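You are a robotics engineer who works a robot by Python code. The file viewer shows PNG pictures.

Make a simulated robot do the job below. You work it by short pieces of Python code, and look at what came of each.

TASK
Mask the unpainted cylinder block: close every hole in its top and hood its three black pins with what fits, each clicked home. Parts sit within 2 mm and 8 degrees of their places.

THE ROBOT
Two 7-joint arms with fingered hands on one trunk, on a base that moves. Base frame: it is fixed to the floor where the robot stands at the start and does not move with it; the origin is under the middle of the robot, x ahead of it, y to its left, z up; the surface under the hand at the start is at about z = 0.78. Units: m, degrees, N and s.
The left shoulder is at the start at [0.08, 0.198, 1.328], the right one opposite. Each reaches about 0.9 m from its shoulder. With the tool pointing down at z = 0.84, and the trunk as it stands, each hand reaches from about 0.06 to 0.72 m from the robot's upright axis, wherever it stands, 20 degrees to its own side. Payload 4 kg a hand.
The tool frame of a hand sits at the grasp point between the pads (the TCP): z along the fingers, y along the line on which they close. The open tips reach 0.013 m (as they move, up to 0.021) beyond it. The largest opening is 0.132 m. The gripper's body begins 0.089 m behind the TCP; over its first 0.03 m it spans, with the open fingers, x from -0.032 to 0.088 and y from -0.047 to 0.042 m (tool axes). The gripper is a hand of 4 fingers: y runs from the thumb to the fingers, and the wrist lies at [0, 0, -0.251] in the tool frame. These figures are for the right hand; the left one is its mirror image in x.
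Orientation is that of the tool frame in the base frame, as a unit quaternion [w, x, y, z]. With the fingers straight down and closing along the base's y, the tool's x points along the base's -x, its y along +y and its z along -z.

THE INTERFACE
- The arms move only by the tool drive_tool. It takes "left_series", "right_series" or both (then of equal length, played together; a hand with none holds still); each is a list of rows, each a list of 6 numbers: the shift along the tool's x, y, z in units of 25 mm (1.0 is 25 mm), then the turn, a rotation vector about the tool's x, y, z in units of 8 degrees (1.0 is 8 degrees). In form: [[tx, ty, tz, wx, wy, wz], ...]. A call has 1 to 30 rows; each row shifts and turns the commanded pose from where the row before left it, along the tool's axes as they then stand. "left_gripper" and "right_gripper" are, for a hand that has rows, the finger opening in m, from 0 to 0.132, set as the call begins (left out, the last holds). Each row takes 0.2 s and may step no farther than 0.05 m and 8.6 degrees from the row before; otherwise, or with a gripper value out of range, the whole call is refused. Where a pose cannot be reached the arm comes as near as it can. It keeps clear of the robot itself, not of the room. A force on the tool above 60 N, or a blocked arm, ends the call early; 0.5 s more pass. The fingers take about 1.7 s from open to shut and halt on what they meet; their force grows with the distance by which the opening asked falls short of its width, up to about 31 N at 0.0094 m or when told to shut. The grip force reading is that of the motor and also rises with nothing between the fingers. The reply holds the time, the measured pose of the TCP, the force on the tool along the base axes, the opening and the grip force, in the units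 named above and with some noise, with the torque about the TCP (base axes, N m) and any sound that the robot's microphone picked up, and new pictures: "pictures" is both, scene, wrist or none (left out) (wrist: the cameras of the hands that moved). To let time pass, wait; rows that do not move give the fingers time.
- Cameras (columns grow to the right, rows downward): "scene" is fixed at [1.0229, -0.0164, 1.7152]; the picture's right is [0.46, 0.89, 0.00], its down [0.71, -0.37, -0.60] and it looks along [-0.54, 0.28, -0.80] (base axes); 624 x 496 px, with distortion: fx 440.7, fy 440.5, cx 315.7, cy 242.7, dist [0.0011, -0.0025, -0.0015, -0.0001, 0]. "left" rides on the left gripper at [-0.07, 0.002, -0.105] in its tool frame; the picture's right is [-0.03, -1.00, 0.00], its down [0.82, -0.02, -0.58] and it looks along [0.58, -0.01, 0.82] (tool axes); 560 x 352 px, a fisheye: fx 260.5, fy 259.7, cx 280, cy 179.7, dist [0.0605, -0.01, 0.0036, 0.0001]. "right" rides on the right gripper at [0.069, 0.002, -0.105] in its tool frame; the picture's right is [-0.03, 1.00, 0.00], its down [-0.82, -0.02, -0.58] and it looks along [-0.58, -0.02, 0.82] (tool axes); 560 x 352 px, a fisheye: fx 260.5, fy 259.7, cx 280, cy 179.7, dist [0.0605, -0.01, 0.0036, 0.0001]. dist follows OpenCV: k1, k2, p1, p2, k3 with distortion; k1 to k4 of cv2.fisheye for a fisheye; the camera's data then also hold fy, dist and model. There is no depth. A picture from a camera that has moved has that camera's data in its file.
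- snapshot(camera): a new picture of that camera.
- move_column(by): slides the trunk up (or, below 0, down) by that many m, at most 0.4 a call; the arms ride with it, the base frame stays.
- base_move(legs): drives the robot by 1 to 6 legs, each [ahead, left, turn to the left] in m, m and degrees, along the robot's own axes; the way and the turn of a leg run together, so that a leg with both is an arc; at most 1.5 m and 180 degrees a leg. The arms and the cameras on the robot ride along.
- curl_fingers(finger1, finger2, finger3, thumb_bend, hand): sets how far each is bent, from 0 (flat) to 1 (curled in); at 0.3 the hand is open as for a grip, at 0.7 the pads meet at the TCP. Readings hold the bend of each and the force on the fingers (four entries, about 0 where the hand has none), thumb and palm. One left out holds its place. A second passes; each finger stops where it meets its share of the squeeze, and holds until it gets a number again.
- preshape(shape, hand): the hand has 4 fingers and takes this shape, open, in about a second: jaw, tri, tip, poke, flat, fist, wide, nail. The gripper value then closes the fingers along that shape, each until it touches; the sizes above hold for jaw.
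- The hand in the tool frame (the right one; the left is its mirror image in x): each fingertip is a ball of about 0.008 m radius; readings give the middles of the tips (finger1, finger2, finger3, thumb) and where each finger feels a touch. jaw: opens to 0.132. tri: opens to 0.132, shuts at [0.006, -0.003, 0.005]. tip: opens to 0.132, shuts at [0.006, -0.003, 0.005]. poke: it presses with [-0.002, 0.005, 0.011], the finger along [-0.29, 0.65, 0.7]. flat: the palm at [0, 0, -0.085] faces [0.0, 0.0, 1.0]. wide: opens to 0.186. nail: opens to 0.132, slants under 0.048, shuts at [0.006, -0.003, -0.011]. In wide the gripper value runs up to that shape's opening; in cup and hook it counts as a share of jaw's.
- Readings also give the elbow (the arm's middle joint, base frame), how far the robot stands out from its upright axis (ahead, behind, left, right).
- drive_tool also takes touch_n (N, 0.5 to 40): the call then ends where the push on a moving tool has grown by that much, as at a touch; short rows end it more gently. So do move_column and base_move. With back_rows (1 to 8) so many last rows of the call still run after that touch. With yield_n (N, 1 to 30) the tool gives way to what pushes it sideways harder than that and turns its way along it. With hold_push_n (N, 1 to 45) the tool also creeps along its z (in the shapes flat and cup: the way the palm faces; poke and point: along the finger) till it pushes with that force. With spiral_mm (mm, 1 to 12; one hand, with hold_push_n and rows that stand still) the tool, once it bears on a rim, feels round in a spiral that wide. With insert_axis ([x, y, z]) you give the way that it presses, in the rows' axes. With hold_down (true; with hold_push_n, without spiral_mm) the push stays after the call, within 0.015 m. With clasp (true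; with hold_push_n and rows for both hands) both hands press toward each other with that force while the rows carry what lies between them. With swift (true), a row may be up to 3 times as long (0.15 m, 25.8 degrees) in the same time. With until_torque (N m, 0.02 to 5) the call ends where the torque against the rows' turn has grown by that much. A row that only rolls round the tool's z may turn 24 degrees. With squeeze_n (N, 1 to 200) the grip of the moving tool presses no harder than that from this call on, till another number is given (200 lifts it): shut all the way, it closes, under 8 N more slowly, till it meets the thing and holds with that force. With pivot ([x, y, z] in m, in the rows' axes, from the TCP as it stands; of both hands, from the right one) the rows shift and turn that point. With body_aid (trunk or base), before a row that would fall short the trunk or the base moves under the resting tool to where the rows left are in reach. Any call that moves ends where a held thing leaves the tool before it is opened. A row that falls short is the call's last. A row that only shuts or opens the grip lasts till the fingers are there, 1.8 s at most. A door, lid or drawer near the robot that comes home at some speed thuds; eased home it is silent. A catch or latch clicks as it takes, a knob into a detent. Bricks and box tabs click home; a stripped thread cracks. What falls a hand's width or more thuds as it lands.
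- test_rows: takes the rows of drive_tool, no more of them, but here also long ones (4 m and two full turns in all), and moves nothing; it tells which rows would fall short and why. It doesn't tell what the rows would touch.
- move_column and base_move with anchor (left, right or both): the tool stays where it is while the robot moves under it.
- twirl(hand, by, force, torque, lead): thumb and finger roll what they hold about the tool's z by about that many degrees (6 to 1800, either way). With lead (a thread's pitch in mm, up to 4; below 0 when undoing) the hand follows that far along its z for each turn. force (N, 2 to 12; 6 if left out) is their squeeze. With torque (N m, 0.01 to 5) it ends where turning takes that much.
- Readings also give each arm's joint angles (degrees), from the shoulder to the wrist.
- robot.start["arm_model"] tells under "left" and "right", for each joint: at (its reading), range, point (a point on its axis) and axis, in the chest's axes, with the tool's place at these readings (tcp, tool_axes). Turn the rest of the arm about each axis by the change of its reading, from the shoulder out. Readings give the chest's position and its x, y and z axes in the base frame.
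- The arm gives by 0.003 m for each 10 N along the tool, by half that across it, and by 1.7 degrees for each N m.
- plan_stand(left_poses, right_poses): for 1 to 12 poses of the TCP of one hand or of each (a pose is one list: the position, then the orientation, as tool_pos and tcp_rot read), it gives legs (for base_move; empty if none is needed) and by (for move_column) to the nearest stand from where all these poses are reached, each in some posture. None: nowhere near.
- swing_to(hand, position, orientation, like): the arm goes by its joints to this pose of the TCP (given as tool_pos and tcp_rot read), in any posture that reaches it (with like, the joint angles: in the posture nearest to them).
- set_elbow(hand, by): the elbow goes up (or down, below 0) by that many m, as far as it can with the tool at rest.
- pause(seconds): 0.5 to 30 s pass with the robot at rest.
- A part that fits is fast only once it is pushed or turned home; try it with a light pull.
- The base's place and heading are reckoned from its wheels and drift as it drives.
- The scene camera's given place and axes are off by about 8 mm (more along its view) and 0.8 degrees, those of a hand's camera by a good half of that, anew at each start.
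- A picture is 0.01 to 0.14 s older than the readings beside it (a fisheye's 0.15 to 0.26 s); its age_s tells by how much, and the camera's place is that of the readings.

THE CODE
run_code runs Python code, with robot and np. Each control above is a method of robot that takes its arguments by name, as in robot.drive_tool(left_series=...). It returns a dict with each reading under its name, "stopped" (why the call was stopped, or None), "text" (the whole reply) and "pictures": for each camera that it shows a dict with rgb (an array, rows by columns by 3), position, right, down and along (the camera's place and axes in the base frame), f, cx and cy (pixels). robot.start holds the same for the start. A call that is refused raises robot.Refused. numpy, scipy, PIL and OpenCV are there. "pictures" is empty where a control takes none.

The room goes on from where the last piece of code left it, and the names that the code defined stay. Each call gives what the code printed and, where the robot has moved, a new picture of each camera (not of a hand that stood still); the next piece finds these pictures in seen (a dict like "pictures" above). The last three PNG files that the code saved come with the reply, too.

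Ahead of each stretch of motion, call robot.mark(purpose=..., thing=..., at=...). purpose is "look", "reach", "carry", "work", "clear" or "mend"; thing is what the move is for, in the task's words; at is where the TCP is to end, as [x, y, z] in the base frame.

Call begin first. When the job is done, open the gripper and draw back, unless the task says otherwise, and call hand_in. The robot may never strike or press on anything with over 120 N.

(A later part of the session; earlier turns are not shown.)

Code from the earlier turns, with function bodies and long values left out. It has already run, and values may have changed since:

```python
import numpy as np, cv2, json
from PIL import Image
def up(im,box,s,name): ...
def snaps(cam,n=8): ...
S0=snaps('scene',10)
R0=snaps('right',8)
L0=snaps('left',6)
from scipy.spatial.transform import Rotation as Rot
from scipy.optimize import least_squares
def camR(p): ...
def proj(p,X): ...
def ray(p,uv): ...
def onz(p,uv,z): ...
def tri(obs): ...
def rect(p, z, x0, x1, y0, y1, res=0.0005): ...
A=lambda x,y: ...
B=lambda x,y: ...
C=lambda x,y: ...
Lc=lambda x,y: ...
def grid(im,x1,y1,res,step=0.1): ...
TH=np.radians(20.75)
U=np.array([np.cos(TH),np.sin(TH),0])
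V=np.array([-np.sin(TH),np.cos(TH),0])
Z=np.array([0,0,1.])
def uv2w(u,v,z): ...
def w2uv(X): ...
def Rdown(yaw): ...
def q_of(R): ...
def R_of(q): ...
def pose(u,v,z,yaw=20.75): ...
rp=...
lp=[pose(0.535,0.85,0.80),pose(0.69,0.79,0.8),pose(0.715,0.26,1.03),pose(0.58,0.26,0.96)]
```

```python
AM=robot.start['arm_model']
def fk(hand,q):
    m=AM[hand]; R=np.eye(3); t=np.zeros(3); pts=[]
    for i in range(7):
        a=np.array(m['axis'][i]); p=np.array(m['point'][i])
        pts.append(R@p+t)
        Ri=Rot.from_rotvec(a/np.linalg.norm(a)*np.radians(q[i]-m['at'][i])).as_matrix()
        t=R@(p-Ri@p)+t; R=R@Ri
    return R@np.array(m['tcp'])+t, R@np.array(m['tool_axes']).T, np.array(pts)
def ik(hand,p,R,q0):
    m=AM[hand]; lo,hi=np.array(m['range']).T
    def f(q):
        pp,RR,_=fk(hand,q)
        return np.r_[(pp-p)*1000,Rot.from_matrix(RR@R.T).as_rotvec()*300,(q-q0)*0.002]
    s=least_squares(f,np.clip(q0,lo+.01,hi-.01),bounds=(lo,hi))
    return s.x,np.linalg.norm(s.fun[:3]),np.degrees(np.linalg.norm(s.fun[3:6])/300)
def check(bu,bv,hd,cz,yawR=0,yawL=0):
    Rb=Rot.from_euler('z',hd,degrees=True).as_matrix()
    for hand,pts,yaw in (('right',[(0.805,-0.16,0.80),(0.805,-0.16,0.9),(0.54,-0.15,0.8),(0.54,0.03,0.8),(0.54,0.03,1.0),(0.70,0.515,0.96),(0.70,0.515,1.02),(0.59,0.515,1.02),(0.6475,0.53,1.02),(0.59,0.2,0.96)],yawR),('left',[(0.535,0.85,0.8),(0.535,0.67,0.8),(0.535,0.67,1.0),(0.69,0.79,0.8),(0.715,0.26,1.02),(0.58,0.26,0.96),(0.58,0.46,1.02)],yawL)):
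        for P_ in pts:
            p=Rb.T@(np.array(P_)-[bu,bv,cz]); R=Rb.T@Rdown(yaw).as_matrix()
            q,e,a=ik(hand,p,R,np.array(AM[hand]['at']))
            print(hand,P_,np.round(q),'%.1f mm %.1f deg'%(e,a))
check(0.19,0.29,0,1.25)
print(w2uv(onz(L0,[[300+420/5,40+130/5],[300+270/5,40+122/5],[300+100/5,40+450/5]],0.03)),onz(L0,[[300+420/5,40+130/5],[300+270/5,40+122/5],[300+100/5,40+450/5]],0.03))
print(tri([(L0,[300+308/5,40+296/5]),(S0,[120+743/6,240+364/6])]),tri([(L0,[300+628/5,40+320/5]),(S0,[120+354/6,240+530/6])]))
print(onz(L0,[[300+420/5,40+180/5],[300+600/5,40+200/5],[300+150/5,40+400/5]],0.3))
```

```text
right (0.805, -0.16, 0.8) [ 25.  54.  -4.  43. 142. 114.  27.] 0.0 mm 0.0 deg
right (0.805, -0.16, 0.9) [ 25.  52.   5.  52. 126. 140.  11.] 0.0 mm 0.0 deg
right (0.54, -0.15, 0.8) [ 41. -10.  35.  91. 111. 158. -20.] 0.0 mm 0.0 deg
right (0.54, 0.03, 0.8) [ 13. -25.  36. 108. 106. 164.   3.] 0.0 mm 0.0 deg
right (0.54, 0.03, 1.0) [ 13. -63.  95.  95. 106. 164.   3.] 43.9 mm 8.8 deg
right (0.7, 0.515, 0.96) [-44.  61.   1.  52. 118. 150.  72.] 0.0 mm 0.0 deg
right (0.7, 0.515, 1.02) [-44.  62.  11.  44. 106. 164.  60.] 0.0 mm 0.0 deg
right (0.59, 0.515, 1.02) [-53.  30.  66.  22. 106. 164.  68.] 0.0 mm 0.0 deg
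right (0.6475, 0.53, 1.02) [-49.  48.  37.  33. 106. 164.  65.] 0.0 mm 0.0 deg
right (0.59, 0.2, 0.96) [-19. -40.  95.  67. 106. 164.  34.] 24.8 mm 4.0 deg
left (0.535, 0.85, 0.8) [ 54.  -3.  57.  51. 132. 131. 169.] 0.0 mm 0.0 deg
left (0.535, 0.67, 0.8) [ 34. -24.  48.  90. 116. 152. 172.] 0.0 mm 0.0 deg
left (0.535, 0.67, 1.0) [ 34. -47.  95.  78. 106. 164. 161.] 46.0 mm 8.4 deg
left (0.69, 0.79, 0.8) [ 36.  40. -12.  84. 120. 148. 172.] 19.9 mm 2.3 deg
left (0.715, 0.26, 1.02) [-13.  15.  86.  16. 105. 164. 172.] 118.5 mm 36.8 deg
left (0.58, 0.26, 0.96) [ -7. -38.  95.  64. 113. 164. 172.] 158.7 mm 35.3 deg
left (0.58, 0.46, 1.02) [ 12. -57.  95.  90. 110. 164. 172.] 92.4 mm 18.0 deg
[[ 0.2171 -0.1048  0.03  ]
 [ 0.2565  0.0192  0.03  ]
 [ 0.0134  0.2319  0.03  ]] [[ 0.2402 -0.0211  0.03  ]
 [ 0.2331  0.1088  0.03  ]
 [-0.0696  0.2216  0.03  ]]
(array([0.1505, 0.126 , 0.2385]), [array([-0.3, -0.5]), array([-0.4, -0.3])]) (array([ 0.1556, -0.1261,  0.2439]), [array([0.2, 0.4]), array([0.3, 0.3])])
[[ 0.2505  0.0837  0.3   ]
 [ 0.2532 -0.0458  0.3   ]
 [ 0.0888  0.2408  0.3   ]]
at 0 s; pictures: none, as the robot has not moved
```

```python
for dz in (-0.60,-0.55,-0.5,-0.45,-0.4,-0.36,-0.33,-0.30,-0.27,-0.24):
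    ok=[]
    q=np.array(AM['right']['at'])
    for r in np.arange(0.66,0.1,-0.01):
        q,e,a=ik('right',np.array([0.0766+r,-0.199,dz]),Rdown(0).as_matrix(),q)
        if e<0.5 and a<0.1: ok.append(r)
    print(dz,'%.2f %.2f'%(min(ok),max(ok)))
```

```text
-0.6 0.53 0.54
-0.55 0.56 0.57
-0.5 0.58 0.59
-0.45 0.60 0.61
-0.4 0.62 0.63
-0.36 0.63 0.63
-0.33 0.63 0.64
-0.3 0.63 0.64
-0.27 0.63 0.64
-0.24 0.64 0.64
at 0 s; pictures: none, as the robot has not moved
```

```python
m=AM['right'];pt=np.array(m['point'])
def pl(i): d=pt[i]-pt[1]; return np.array([np.hypot(d[0],d[1]),d[2]])
def rot2(v,a): a=np.radians(a); return np.stack([v[0]*np.cos(a)-v[1]*np.sin(a),v[0]*np.sin(a)+v[1]*np.cos(a)],-1)
a,b,c=np.meshgrid(np.arange(-62,120,1.),np.arange(-22,92,1.),np.arange(8,143,1.),indexing='ij')
s=(a+b+c<=116)&(a+b+c>20); a,b,c=a[s],b[s],c[s]
W=rot2(pl(2),a-m['at'][1])+rot2(pl(3)-pl(2),a+b-m['at'][1]-m['at'][2])+rot2(pl(5)-pl(3),a+b+c-sum(m['at'][1:4]))
for dz in (-0.60,-0.55,-0.5,-0.45,-0.4,-0.38,-0.36,-0.34,-0.32,-0.30,-0.27,-0.24):
    k=abs(W[:,1]-0.251-dz)<0.002
    print(dz,'%.3f %.3f'%(W[k,0].min(),W[k,0].max()))
```

```text
-0.6 -0.092 0.546
-0.55 -0.018 0.574
-0.5 0.044 0.598
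-0.45 0.080 0.616
-0.4 0.100 0.630
-0.38 0.220 0.634
-0.36 0.250 0.638
-0.34 0.377 0.641
-0.32 0.413 0.643
-0.3 0.435 0.645
-0.27 0.462 0.647
-0.24 0.481 0.647
at 0 s; pictures: none, as the robot has not moved
```

```python
import pickle
bu,bv=0.195,0.28
tgt=uv2w(bu,bv,0); th=TH
leg=(Rot.from_euler('z',-th/2).apply(tgt))*(th/2)/np.sin(th/2)
print(tgt,leg)
end=tgt+Rot.from_euler('z',th).apply([0.6346,0.0397,1.0735])
robot.mark(purpose="reach",thing="yellow bore plug (stand in front of the cylinder block)",at=[float(a) for a in end])
r=robot.base_move(legs=[[float(leg[0]),float(leg[1]),20.75]])
print(r['text']); LAST=r
```

```text
[0.0831 0.3309 0.    ] [0.1422 0.3122 0.    ]
time_s: 3.0
left_tool_pos: [0.2524, 0.8407, 0.9841]
left_tcp_rot: [0.0, -0.178, 0.984, -0.002]
left_ft_force: [0.5, 0.4, 0.6]
left_ft_torque: [-0.05, 0.01, 0.01]
left_gripper_width: 0.1321
left_grip_force: 0.2
left_shape: jaw
left_bend: [0.3, 0.3, 0.3, 0.3]
left_finger forces: [0.0, 0.0, 0.0, 0.0, 0.0, 0.0]
left_fingertips: [[-0.0181, 0.0741, 0.0048], [0.018, 0.0739, 0.0045], [0.0187, -0.0742, 0.0047], [-0.0182, -0.0741, 0.0056]]
left_joint angles: [40.2, -41.4, 93.4, 66.1, 105.8, 164.0, 155.5]
left_elbow: [0.1102, 0.5855, 1.1287]
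right_tool_pos: [0.6632, 0.5983, 1.0738]
right_tcp_rot: [-0.001, -0.178, 0.984, -0.002]
right_ft_force: [-0.2, -0.1, -0.5]
right_ft_torque: [-0.02, -0.02, 0.04]
right_gripper_width: 0.1319
right_grip_force: 0.1
right_shape: jaw
right_bend: [0.3, 0.3, 0.3, 0.3]
right_finger forces: [0.1, 0.0, 0.0, 0.1, 0.1, 0.0]
right_fingertips: [[0.0187, 0.0744, 0.0051], [-0.0178, 0.0746, 0.0049], [-0.018, -0.0738, 0.0055], [0.0184, -0.0734, 0.0048]]
right_joint angles: [-23.2, 59.3, 9.7, 48.9, 106.5, 163.1, 39.7]
right_elbow: [0.4531, 0.3962, 1.2165]
the left upper arm leant on something, up to 38 N
trunk travel left (down, up): [-0.738, 0.102]
robot x, y, heading: [0.0839, 0.3362, 20.6]
stands out: [0.697, 0.275, 0.496, 0.284]
chest position: [0.0855, 0.3407, 1.3287]
chest axes: [[0.9366, 0.3505, -0.0028], [-0.3505, 0.9366, -0.0021], [0.0019, 0.003, 1.0]]
hardest press of base, trunk or arm so far: 38 N
at 3 s; hardest press of base, trunk or arm so far: 38 N; pictures: scene, right, left
```

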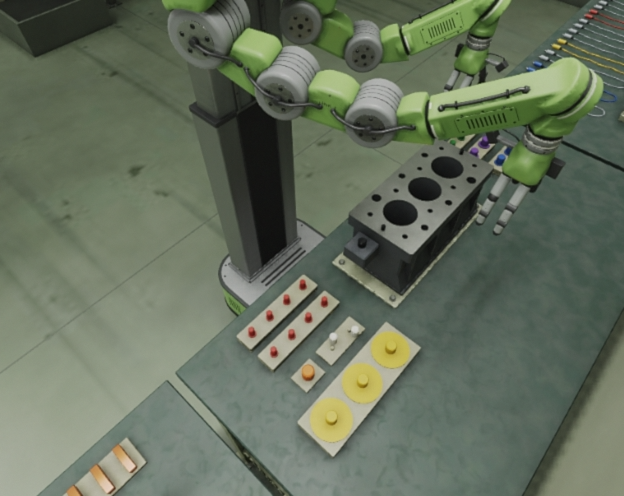

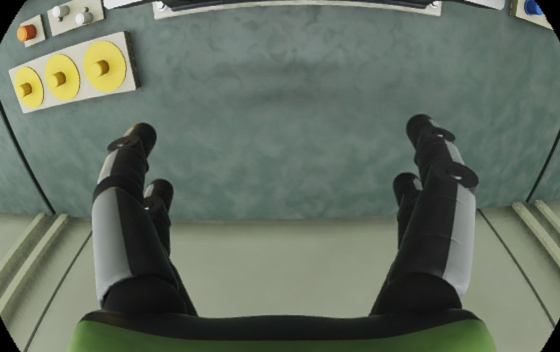

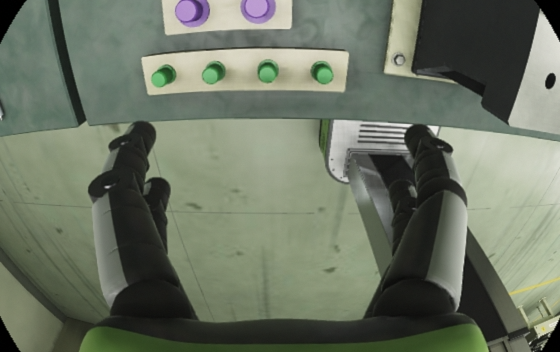

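```python
S1=snaps('scene',6); R1=snaps('right',5); L1=snaps('left',5)
R1['st']=L1['st']=LAST; R0['st']=L0['st']=robot.start
robot.mark(purpose="reach",thing="yellow bore plug",at=[float(a) for a in LAST['right_tool_pos']])
r=robot.preshape(shape='tip',hand='right'); LAST=r
print(r['text'])
up(L1['rgb'],(130,0,360,110),5,'a.png'); up(S1['rgb'],(160,0,460,180),4,'b.png')
```

```text
time_s: 3.9
left_tool_pos: [0.2524, 0.8381, 0.9858]
left_tcp_rot: [-0.001, -0.178, 0.984, -0.001]
left_ft_force: [0.5, -0.4, 0.0]
left_ft_torque: [0.0, 0.0, 0.01]
left_gripper_width: 0.1321
left_grip_force: 0.0
left_shape: jaw
left_bend: [0.3, 0.3, 0.3, 0.3]
left_finger forces: [0.1, 0.1, 0.1, 0.1, 0.1, 0.1]
left_fingertips: [[-0.0181, 0.0741, 0.0048], [0.018, 0.0739, 0.0045], [0.0187, -0.0742, 0.0047], [-0.0182, -0.0741, 0.0056]]
left_joint angles: [40.2, -41.4, 93.4, 66.1, 105.8, 164.0, 155.6]
left_elbow: [0.1102, 0.5855, 1.1287]
right_tool_pos: [0.6642, 0.596, 1.0739]
right_tcp_rot: [-0.001, -0.178, 0.984, -0.001]
right_ft_force: [0.4, 0.3, 0.0]
right_ft_torque: [0.01, -0.01, -0.01]
right_gripper_width: 0.1319
right_grip_force: 0.0
right_shape: tip
right_bend: [0.3, 0.3, 0.3, 0.3]
right_finger forces: [0.0, 0.1, 0.0, 0.0, 0.0, 0.1]
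right_fingertips: [[0.0187, 0.0744, 0.0051], [-0.0178, 0.0746, 0.0049], [-0.018, -0.0738, 0.0055], [0.0184, -0.0734, 0.0048]]
right_joint angles: [-23.2, 59.3, 9.7, 48.9, 106.5, 163.1, 39.7]
right_elbow: [0.4531, 0.3962, 1.2165]
trunk travel left (down, up): [-0.738, 0.102]
robot x, y, heading: [0.0839, 0.3361, 20.6]
stands out: [0.696, 0.275, 0.494, 0.286]
chest position: [0.0846, 0.3394, 1.3286]
chest axes: [[0.9366, 0.3503, -0.0023], [-0.3503, 0.9366, -0.001], [0.0018, 0.0017, 1.0]]
hardest press of base, trunk or arm so far: 38 N
at 4 s; hardest press of base, trunk or arm so far: 38 N; pictures: scene, a.png, b.png
```

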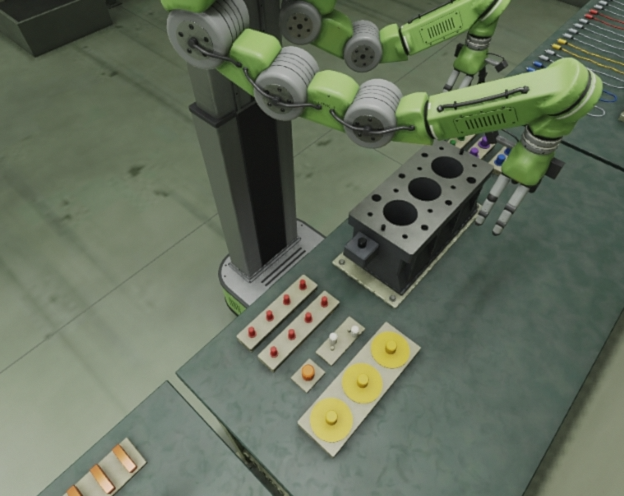

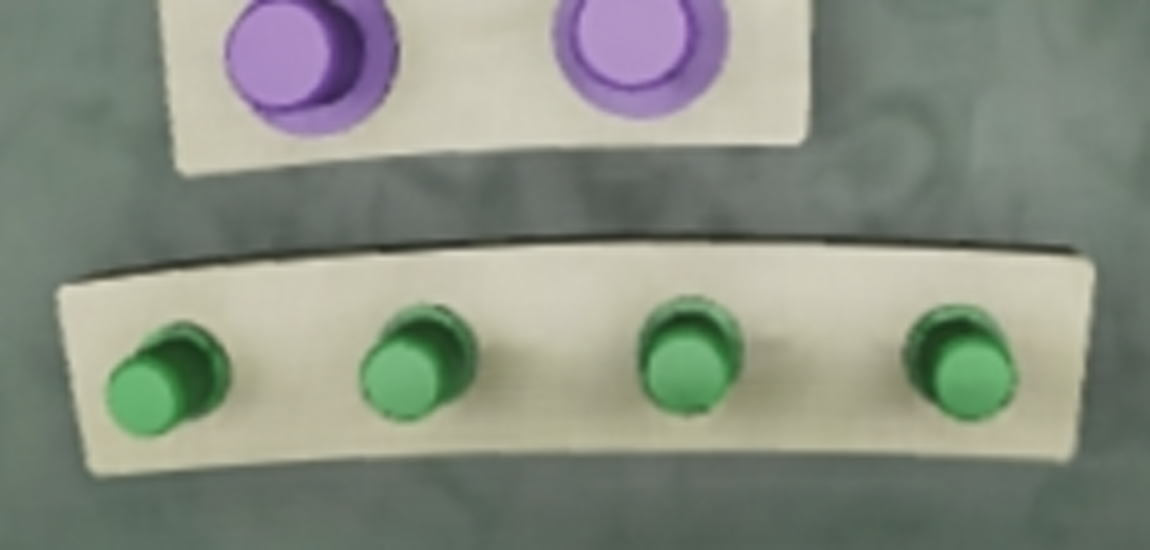

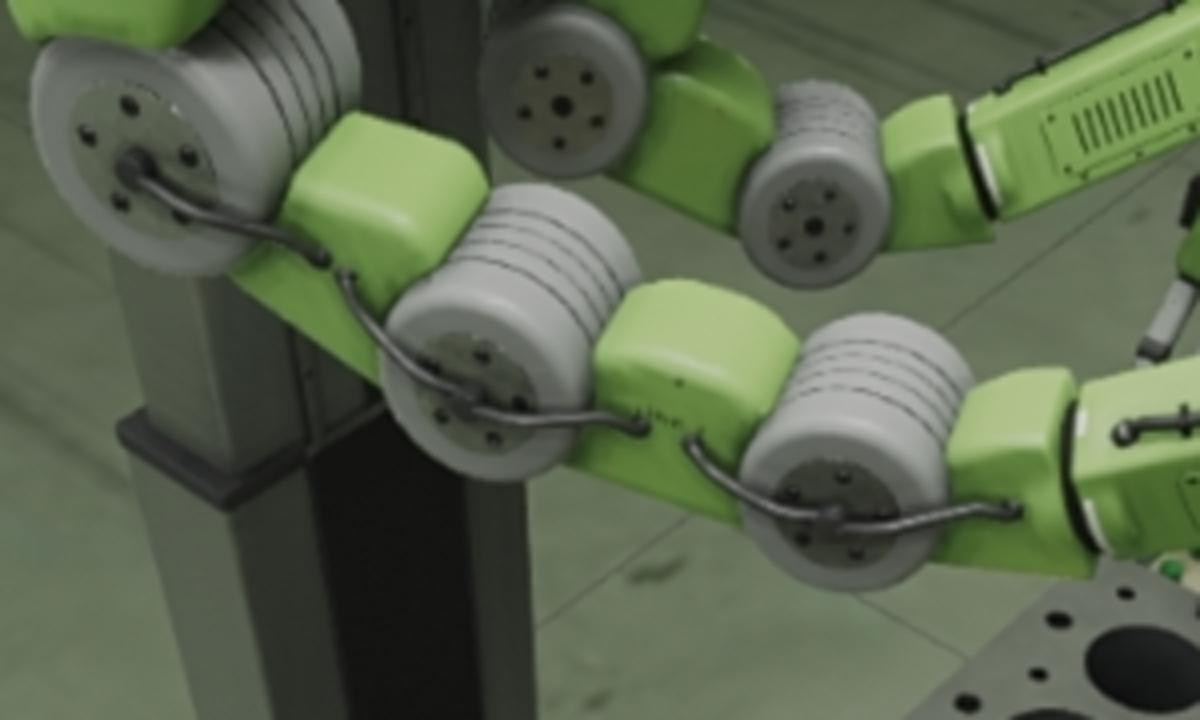

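```python
S1=snaps('scene',6); R1=snaps('right',5); L1=snaps('left',5)
R1['st']=L1['st']=LAST
YAW=20.75
def cur(hand): return np.array(LAST[hand+'_tool_pos'],float),R_of(LAST[hand+'_tcp_rot'])
def smooth_path(pts,rad=0.04):
    pts=[np.asarray(p,float) for p in pts]; out=[pts[0]]
    for i in range(1,len(pts)-1):
        a,b,c=pts[i-1],pts[i],pts[i+1]
        la,lc=np.linalg.norm(a-b),np.linalg.norm(c-b)
        if la<1e-6 or lc<1e-6: continue
        r1=min(rad,la*0.5); r2=min(rad,lc*0.5)
        p0=b+(a-b)/la*r1; p2=b+(c-b)/lc*r2
        for t in np.linspace(0,1,12): out.append((1-t)**2*p0+2*t*(1-t)*b+t*t*p2)
    out.append(pts[-1]); return np.array(out)
def sample(path,vmax=0.045,v0=0.015,v1=0.010,acc=0.012,n=None):
    s=np.r_[0,np.cumsum(np.linalg.norm(np.diff(path,axis=0),axis=1))]; L=s[-1]
    def prof(n): i=np.arange(n); return np.minimum(np.minimum(v0+acc*i,v1+acc*(n-1-i)),vmax)
    if n is None:
        n=1
        while prof(n).sum()<L: n+=1
    w=prof(n); f=np.cumsum(w)/w.sum()
    return np.stack([np.interp(f*L,s,path[:,k]) for k in range(3)],1),f
def mkrows(hand,way,R1_=None,n=None,rad=0.04,turn=None,start=None,**k):
    p,R=cur(hand) if start is None else start
    path=smooth_path([p]+list(way),rad)
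    P_,f=sample(path,n=n,**k); n=len(P_)
    if R1_ is None: R1_=R
    rv=(R1_*R.inv()).as_rotvec()
    if turn is not None:   # long turn about base z, then the small rest
        Rz=Rot.from_euler('z',turn,degrees=True); rest=(R1_*(Rz*R).inv()).as_rotvec()
    rows=[];pp=p;RR=R
    for i in range(n):
        g=(i+1)/n
        Rn=Rot.from_rotvec(rv*g)*R if turn is None else Rot.from_rotvec(rest*g)*Rot.from_euler('z',turn*g,degrees=True)*R
        rows.append([float(a) for a in np.r_[RR.inv().apply(P_[i]-pp)/0.025,np.degrees((RR.inv()*Rn).as_rotvec())/8]])
        pp,RR=P_[i],Rn
    return rows
def brief(r,hand):
    p=np.array(r[hand+'_tool_pos']); R=R_of(r[hand+'_tcp_rot'])
    e=np.degrees((R*RD[hand].inv()).as_rotvec())
    print('t',r['time_s'],hand,'uvz',w2uv(p),'rot err',np.round(e,1),'F',np.round(w2uv(np.array(r[hand+'_ft_force'])),1),'w',r[hand+'_gripper_width'],'g',r[hand+'_grip_force'],'stop:',r['stopped'])
    for l in r['text'].split('\n'):
        if not any(l.startswith(s) for s in ('time_s','left_','right_','trunk','robot x','stands','chest','hardest press')): print('   >>',l)
RD={'right':Rdown(YAW),'left':Rdown(YAW+180)}
def F(x): return [float(a) for a in x]
tR=uv2w(0.79,-0.15,0.91); tL=uv2w(0.65,0.80,0.97)
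rr=mkrows('right',[uv2w(0.81,0.10,1.03),tR],RD['right'],n=22,rad=0.1)
ll=mkrows('left',[tL],RD['left'],n=22,turn=-180)
print(np.round(rr,2)[[0,5,10,21]],np.round(ll,2)[[0,5,10,21]])
print(robot.test_rows(left_series=ll,right_series=rr)['text'])
```

```text
[[ 0.03 -0.34  0.07 -0.   -0.   -0.  ]
 [ 0.1  -1.02  0.2  -0.   -0.   -0.  ]
 [ 0.08 -0.98  0.35 -0.   -0.   -0.  ]
 [ 0.02 -0.21  0.1  -0.   -0.   -0.  ]] [[-0.08  0.07  0.01 -0.    0.    1.02]
 [-0.04  0.33  0.03 -0.    0.    1.02]
 [ 0.18  0.27  0.03 -0.    0.    1.02]
 [ 0.06 -0.04  0.01 -0.    0.    1.02]]
every row is in reach
left fingertips at the last pose, as now bent (base frame): [[0.332, 0.903, 0.967], [0.366, 0.916, 0.967], [0.314, 1.054, 0.967], [0.28, 1.042, 0.967]]
right fingertips at the last pose, as now bent (base frame): [[0.747, 0.202, 0.906], [0.781, 0.214, 0.906], [0.834, 0.076, 0.906], [0.8, 0.063, 0.906]]
at 4 s; hardest press of base, trunk or arm so far: 38 N; pictures: scene
```

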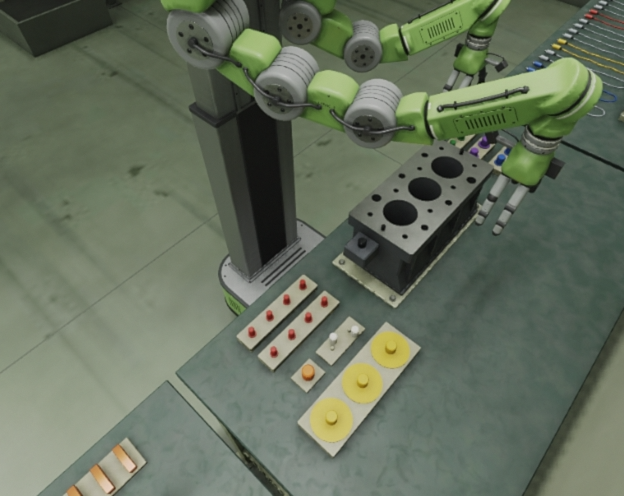

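```python
robot.mark(purpose="reach",thing="yellow bore plug",at=F(tR))
LAST=robot.drive_tool(left_series=ll,right_series=rr,right_gripper=0.05)
brief(LAST,'right');brief(LAST,'left'); print(LAST['text'])
```

```text
t 9.6 right uvz [ 0.7882 -0.1511  0.9117] rot err [-0.1  0.1 -0.2] F [-0.   0.8  0.2] w 0.0502 g 0.0 stop: None
   >> left joints allow a turn about the tool's z of: [180.0, -190.0]
   >> right joints allow a turn about the tool's z of: [150.0, -200.0]
t 9.6 left uvz [0.6492 0.8007 0.9719] rot err [-0.   0.1 -0. ] F [ 0.2 -0.3 -0.6] w 0.1321 g 0.0 stop: None
   >> left joints allow a turn about the tool's z of: [180.0, -190.0]
   >> right joints allow a turn about the tool's z of: [150.0, -200.0]
time_s: 9.6
left_tool_pos: [0.3234, 0.9788, 0.9719]
left_tcp_rot: [0.0, 0.984, 0.18, -0.001]
left_ft_force: [0.3, -0.2, -0.6]
left_ft_torque: [0.0, -0.04, -0.01]
left_gripper_width: 0.1321
left_grip_force: 0.0
left_shape: jaw
left_bend: [0.3, 0.3, 0.3, 0.3]
left_finger forces: [0.0, 0.1, 0.1, 0.1, 0.0, 0.1]
left_fingertips: [[-0.0181, 0.0741, 0.0048], [0.018, 0.0739, 0.0045], [0.0187, -0.0742, 0.0047], [-0.0182, -0.0741, 0.0056]]
left_joint angles: [41.0, 4.2, 82.9, 17.0, 132.0, 131.4, 1.3]
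left_elbow: [0.1754, 0.7109, 1.1846]
right_tool_pos: [0.7906, 0.1379, 0.9117]
right_tcp_rot: [-0.001, -0.178, 0.984, -0.001]
right_ft_force: [-0.3, 0.7, 0.2]
right_ft_torque: [-0.02, 0.01, 0.01]
right_gripper_width: 0.0502
right_grip_force: 0.0
right_shape: tip
right_bend: [0.55, 0.55, 0.55, 0.55]
right_finger forces: [0.0, 0.0, 0.0, 0.0, 0.0, 0.0]
right_fingertips: [[0.0177, 0.0333, 0.0046], [-0.0177, 0.033, 0.0049], [-0.0184, -0.0337, 0.0047], [0.0179, -0.0328, 0.0053]]
right_joint angles: [24.9, 35.9, 19.9, 48.3, 132.4, 130.9, 17.5]
right_elbow: [0.4853, 0.161, 1.1251]
left joints allow a turn about the tool's z of: [180.0, -190.0]
right joints allow a turn about the tool's z of: [150.0, -200.0]
trunk travel left (down, up): [-0.735, 0.105]
robot x, y, heading: [0.0839, 0.3361, 20.6]
stands out: [0.649, 0.275, 0.6, 0.503]
chest position: [0.0858, 0.3376, 1.3253]
chest axes: [[0.9366, 0.3503, -0.0026], [-0.3503, 0.9366, -0.0001], [0.0024, 0.0011, 1.0]]
hardest press of base, trunk or arm so far: 38 N
at 10 s; hardest press of base, trunk or arm so far: 38 N; pictures: scene, right, left
```

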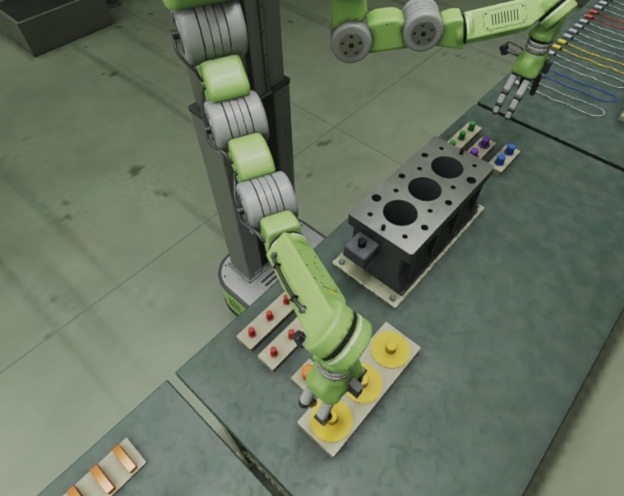

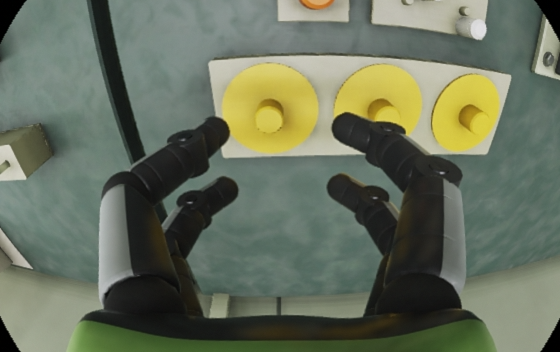

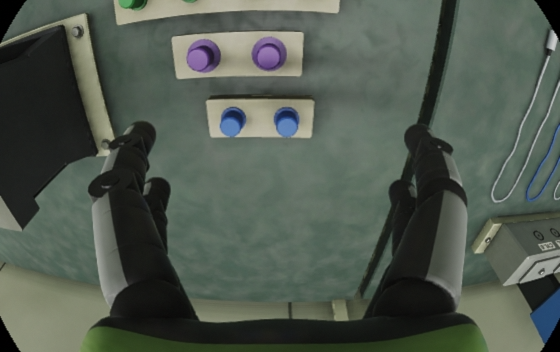

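```python
S2=snaps('scene',6); R2=snaps('right',6); L2=snaps('left',6)
R2['st']=L2['st']=LAST
for p,h in ((R0,'right'),(R1,'right'),(R2,'right'),(L0,'left'),(L1,'left'),(L2,'left')):
    T=np.array(p['st'][h+'_tool_pos']);R=R_of(p['st'][h+'_tcp_rot'])
    print(h,p['position'],R.inv().apply(p['position']-T),R.inv().apply(p['along']),R.inv().apply(p['right']))
up(R2['rgb'],(180,0,520,230),4,'a.png'); up(L2['rgb'],(100,0,360,160),5,'b.png'); up(S2['rgb'],(270,280,430,460),6,'c.png')
```

```text
right [0.5667 0.0413 1.179 ] [ 0.0679  0.0016 -0.1055] [-0.5766 -0.0165  0.8169] [-0.0263  0.9997  0.0017]
right [0.5994 0.5725 1.1788] [ 0.0692  0.0005 -0.1047] [-0.5769 -0.0146  0.8168] [-0.0253  0.9997  0.    ]
right [0.7248 0.1138 1.0157] [ 0.0703  0.0003 -0.1038] [-0.5789 -0.0155  0.8153] [-0.0265  0.9997  0.0001]
left [0.4057 0.4137 1.0926] [-0.072   0.0021 -0.1073] [ 0.5763 -0.014   0.8172] [-0.0253 -0.9997  0.0006]
left [0.3175 0.8665 1.0926] [-0.0707  0.0036 -0.107 ] [ 0.577  -0.0147  0.8166] [-0.0249 -0.9997 -0.0004]
left [0.2596 0.9525 1.0792] [-0.0692  0.002  -0.1072] [ 0.5759 -0.0163  0.8174] [-0.0253 -0.9997 -0.0021]
at 10 s; hardest press of base, trunk or arm so far: 38 N; pictures: a.png, b.png, c.png
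```

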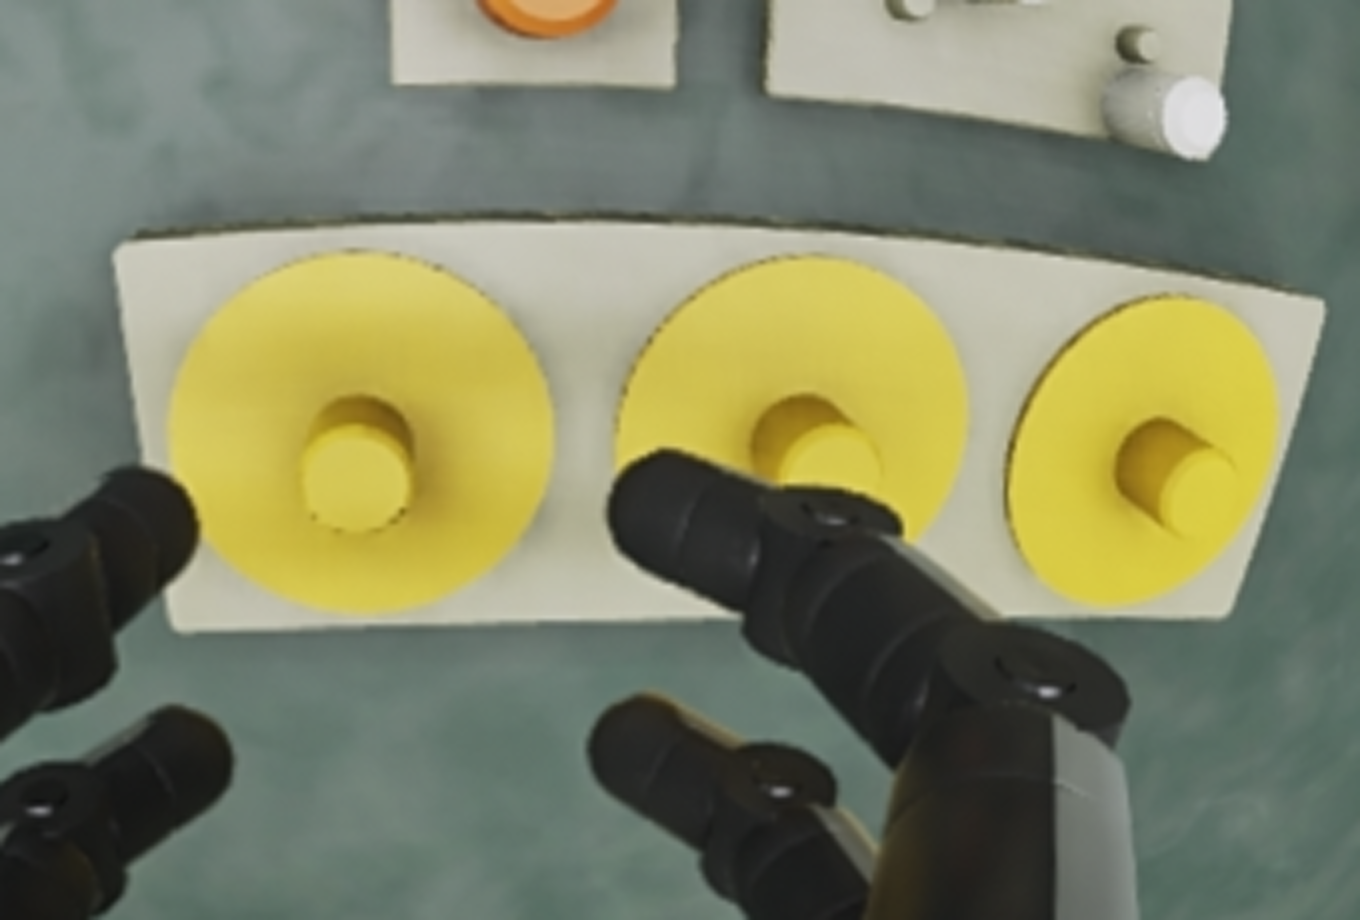

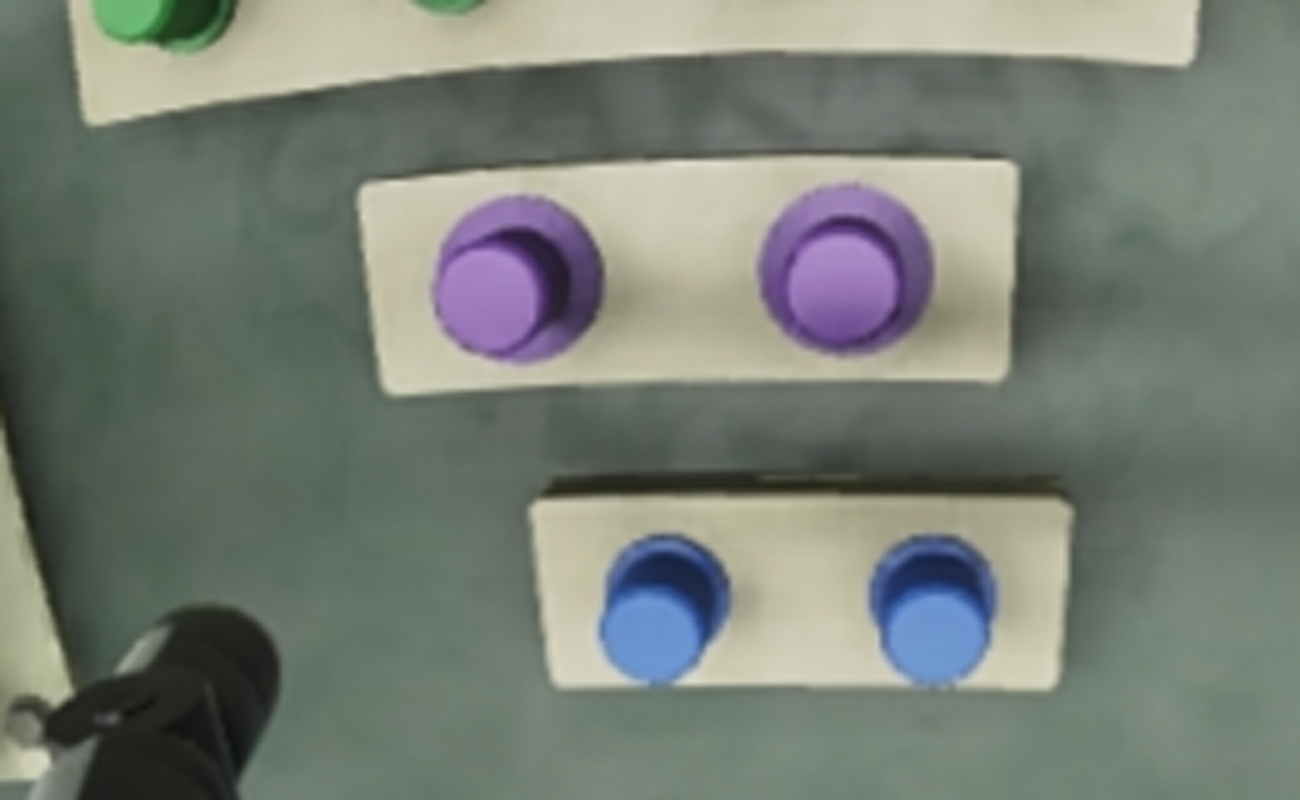

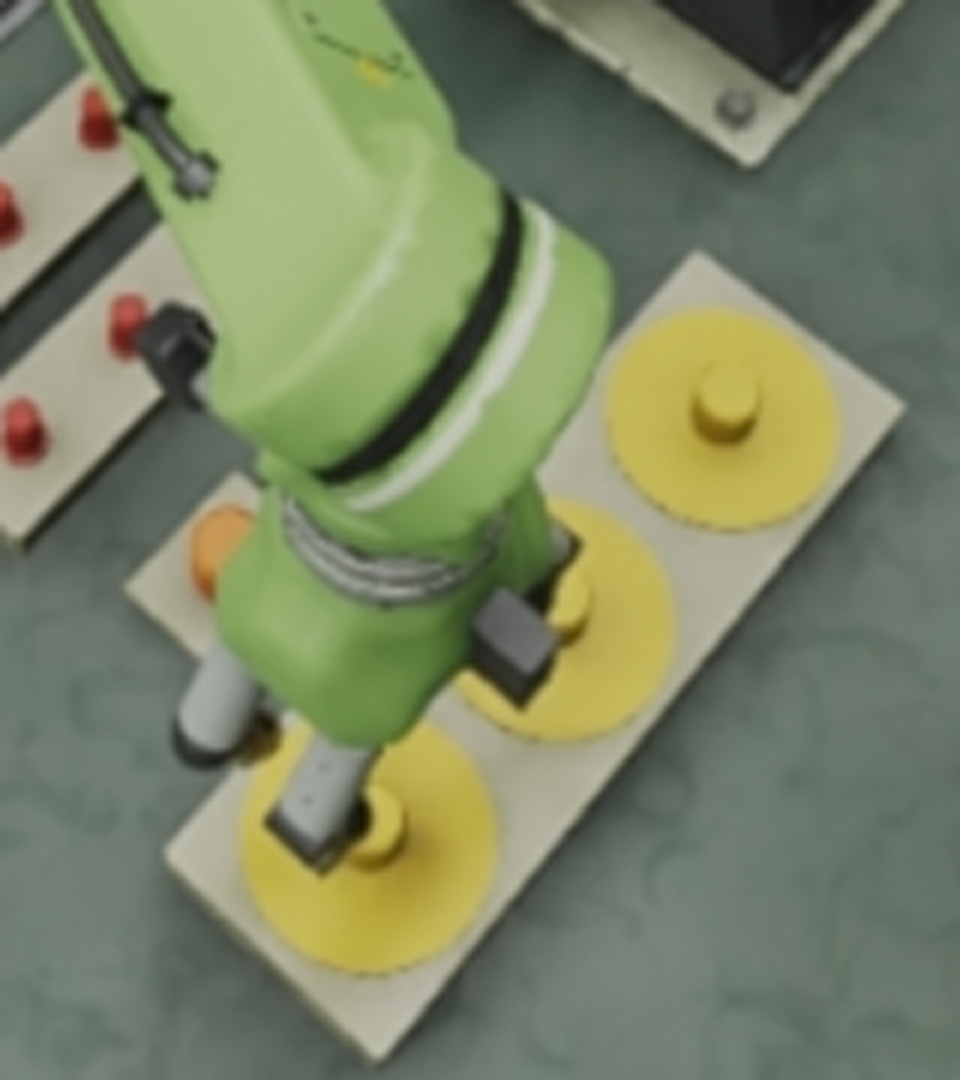

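```python
print(seen['right']['position'],seen['left']['position'],R2['position'],L2['position'])
for i in range(4):
    p=robot.snapshot(camera='right')['pictures']['right']; print(p['position'],p['along'],p['right'],p['age_s'])
r=robot.test_rows(right_series=[[0,0,0,0,0,0]]); print(r['text'])
print({k:v for k,v in LAST.items() if k.startswith('right_t')})
for st in (robot.start,R1['st'],R2['st']):
  for h in ('right','left'):
    pp,RR,_=fk(h,np.array(st[h+'_joint angles'])); Cx=np.array(st['chest axes']).T
    print(h,np.array(st['chest position'])+Cx@pp-np.array(st[h+'_tool_pos']))
```

```text
[0.7248 0.1138 1.0157] [0.2596 0.9525 1.0792] [0.7248 0.1138 1.0157] [0.2596 0.9525 1.0792]
[0.7248 0.1138 1.0157] [ 0.5463  0.1864 -0.8166] [-0.3254  0.9456 -0.0018] 0.232
[0.7248 0.1138 1.0157] [ 0.5463  0.1864 -0.8166] [-0.3254  0.9456 -0.0018] 0.232
[0.7248 0.1138 1.0157] [ 0.5463  0.1864 -0.8166] [-0.3254  0.9456 -0.0018] 0.232
[0.7248 0.1138 1.0157] [ 0.5463  0.1864 -0.8166] [-0.3254  0.9456 -0.0018] 0.232
every row is in reach
right fingertips at the last pose, as now bent (base frame): [[0.762, 0.163, 0.906], [0.796, 0.176, 0.906], [0.819, 0.114, 0.906], [0.785, 0.102, 0.906]]
{'right_tool_pos': [0.7906, 0.1379, 0.9117], 'right_tcp_rot': [-0.001, -0.178, 0.984, -0.001]}
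right [-0.0032 -0.      0.0021]
left [-0.0023 -0.0007  0.0022]
right [-0.0034 -0.0011  0.0023]
left [-0.0028 -0.0008  0.0027]
right [-0.0019 -0.0027  0.0006]
left [-0.0029 -0.0032  0.0021]
at 10 s; hardest press of base, trunk or arm so far: 38 N; pictures: scene
```

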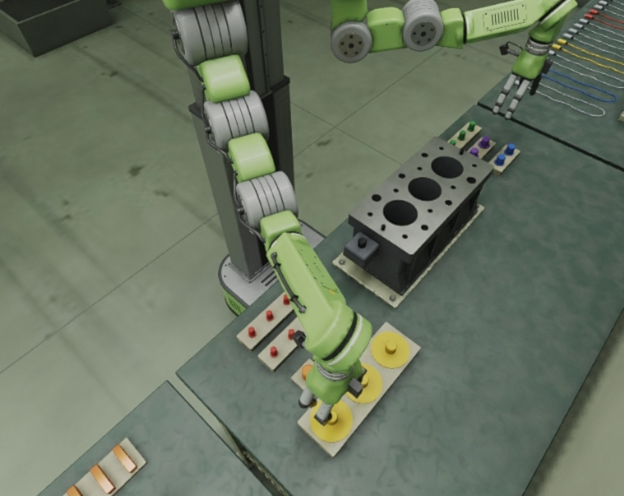

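```python
def rectuv(p,z,u0,u1,v0,v1,res=0.0005,step=0.05,g=True):
    us=np.arange(u1,u0,-res); vs=np.arange(v1,v0,-res)
    VV,UU=np.meshgrid(vs,us)
    X=UU.ravel()[:,None]*U+VV.ravel()[:,None]*V+z*Z
    uv=proj(p,X).astype(np.float32)
    im=cv2.remap(p['rgb'],uv[:,0].reshape(UU.shape),uv[:,1].reshape(UU.shape),cv2.INTER_CUBIC)
    if g:
        H,W=im.shape[:2]
        for x in np.arange(np.floor(u1/step)*step,u0,-step):
            r=int(round((u1-x)/res)); cv2.line(im,(0,r),(W,r),(0,255,255),1); cv2.putText(im,'%.2f'%x,(2,r-2),0,0.45,(255,0,0),1)
        for y in np.arange(np.floor(v1/step)*step,v0,-step):
            c=int(round((v1-y)/res)); cv2.line(im,(c,0),(c,H),(0,255,255),1); cv2.putText(im,'%.2f'%y,(c+2,12),0,0.45,(255,0,0),1)
    return im
ims=[rectuv(p,0.78,0.48,0.88,-0.25,0.2,0.0007) for p in (S0,R0,R1,R2)]
Image.fromarray(np.vstack([np.hstack(ims[:2]),np.hstack(ims[2:])])).save('a.png')
ims=[rectuv(p,0.78,0.45,0.78,0.5,0.95,0.0007) for p in (S0,L0,L1,L2)]
Image.fromarray(np.vstack([np.hstack(ims[:2]),np.hstack(ims[2:])])).save('b.png')
```

```text
at 10 s; hardest press of base, trunk or arm so far: 38 N; pictures: a.png, b.png
```

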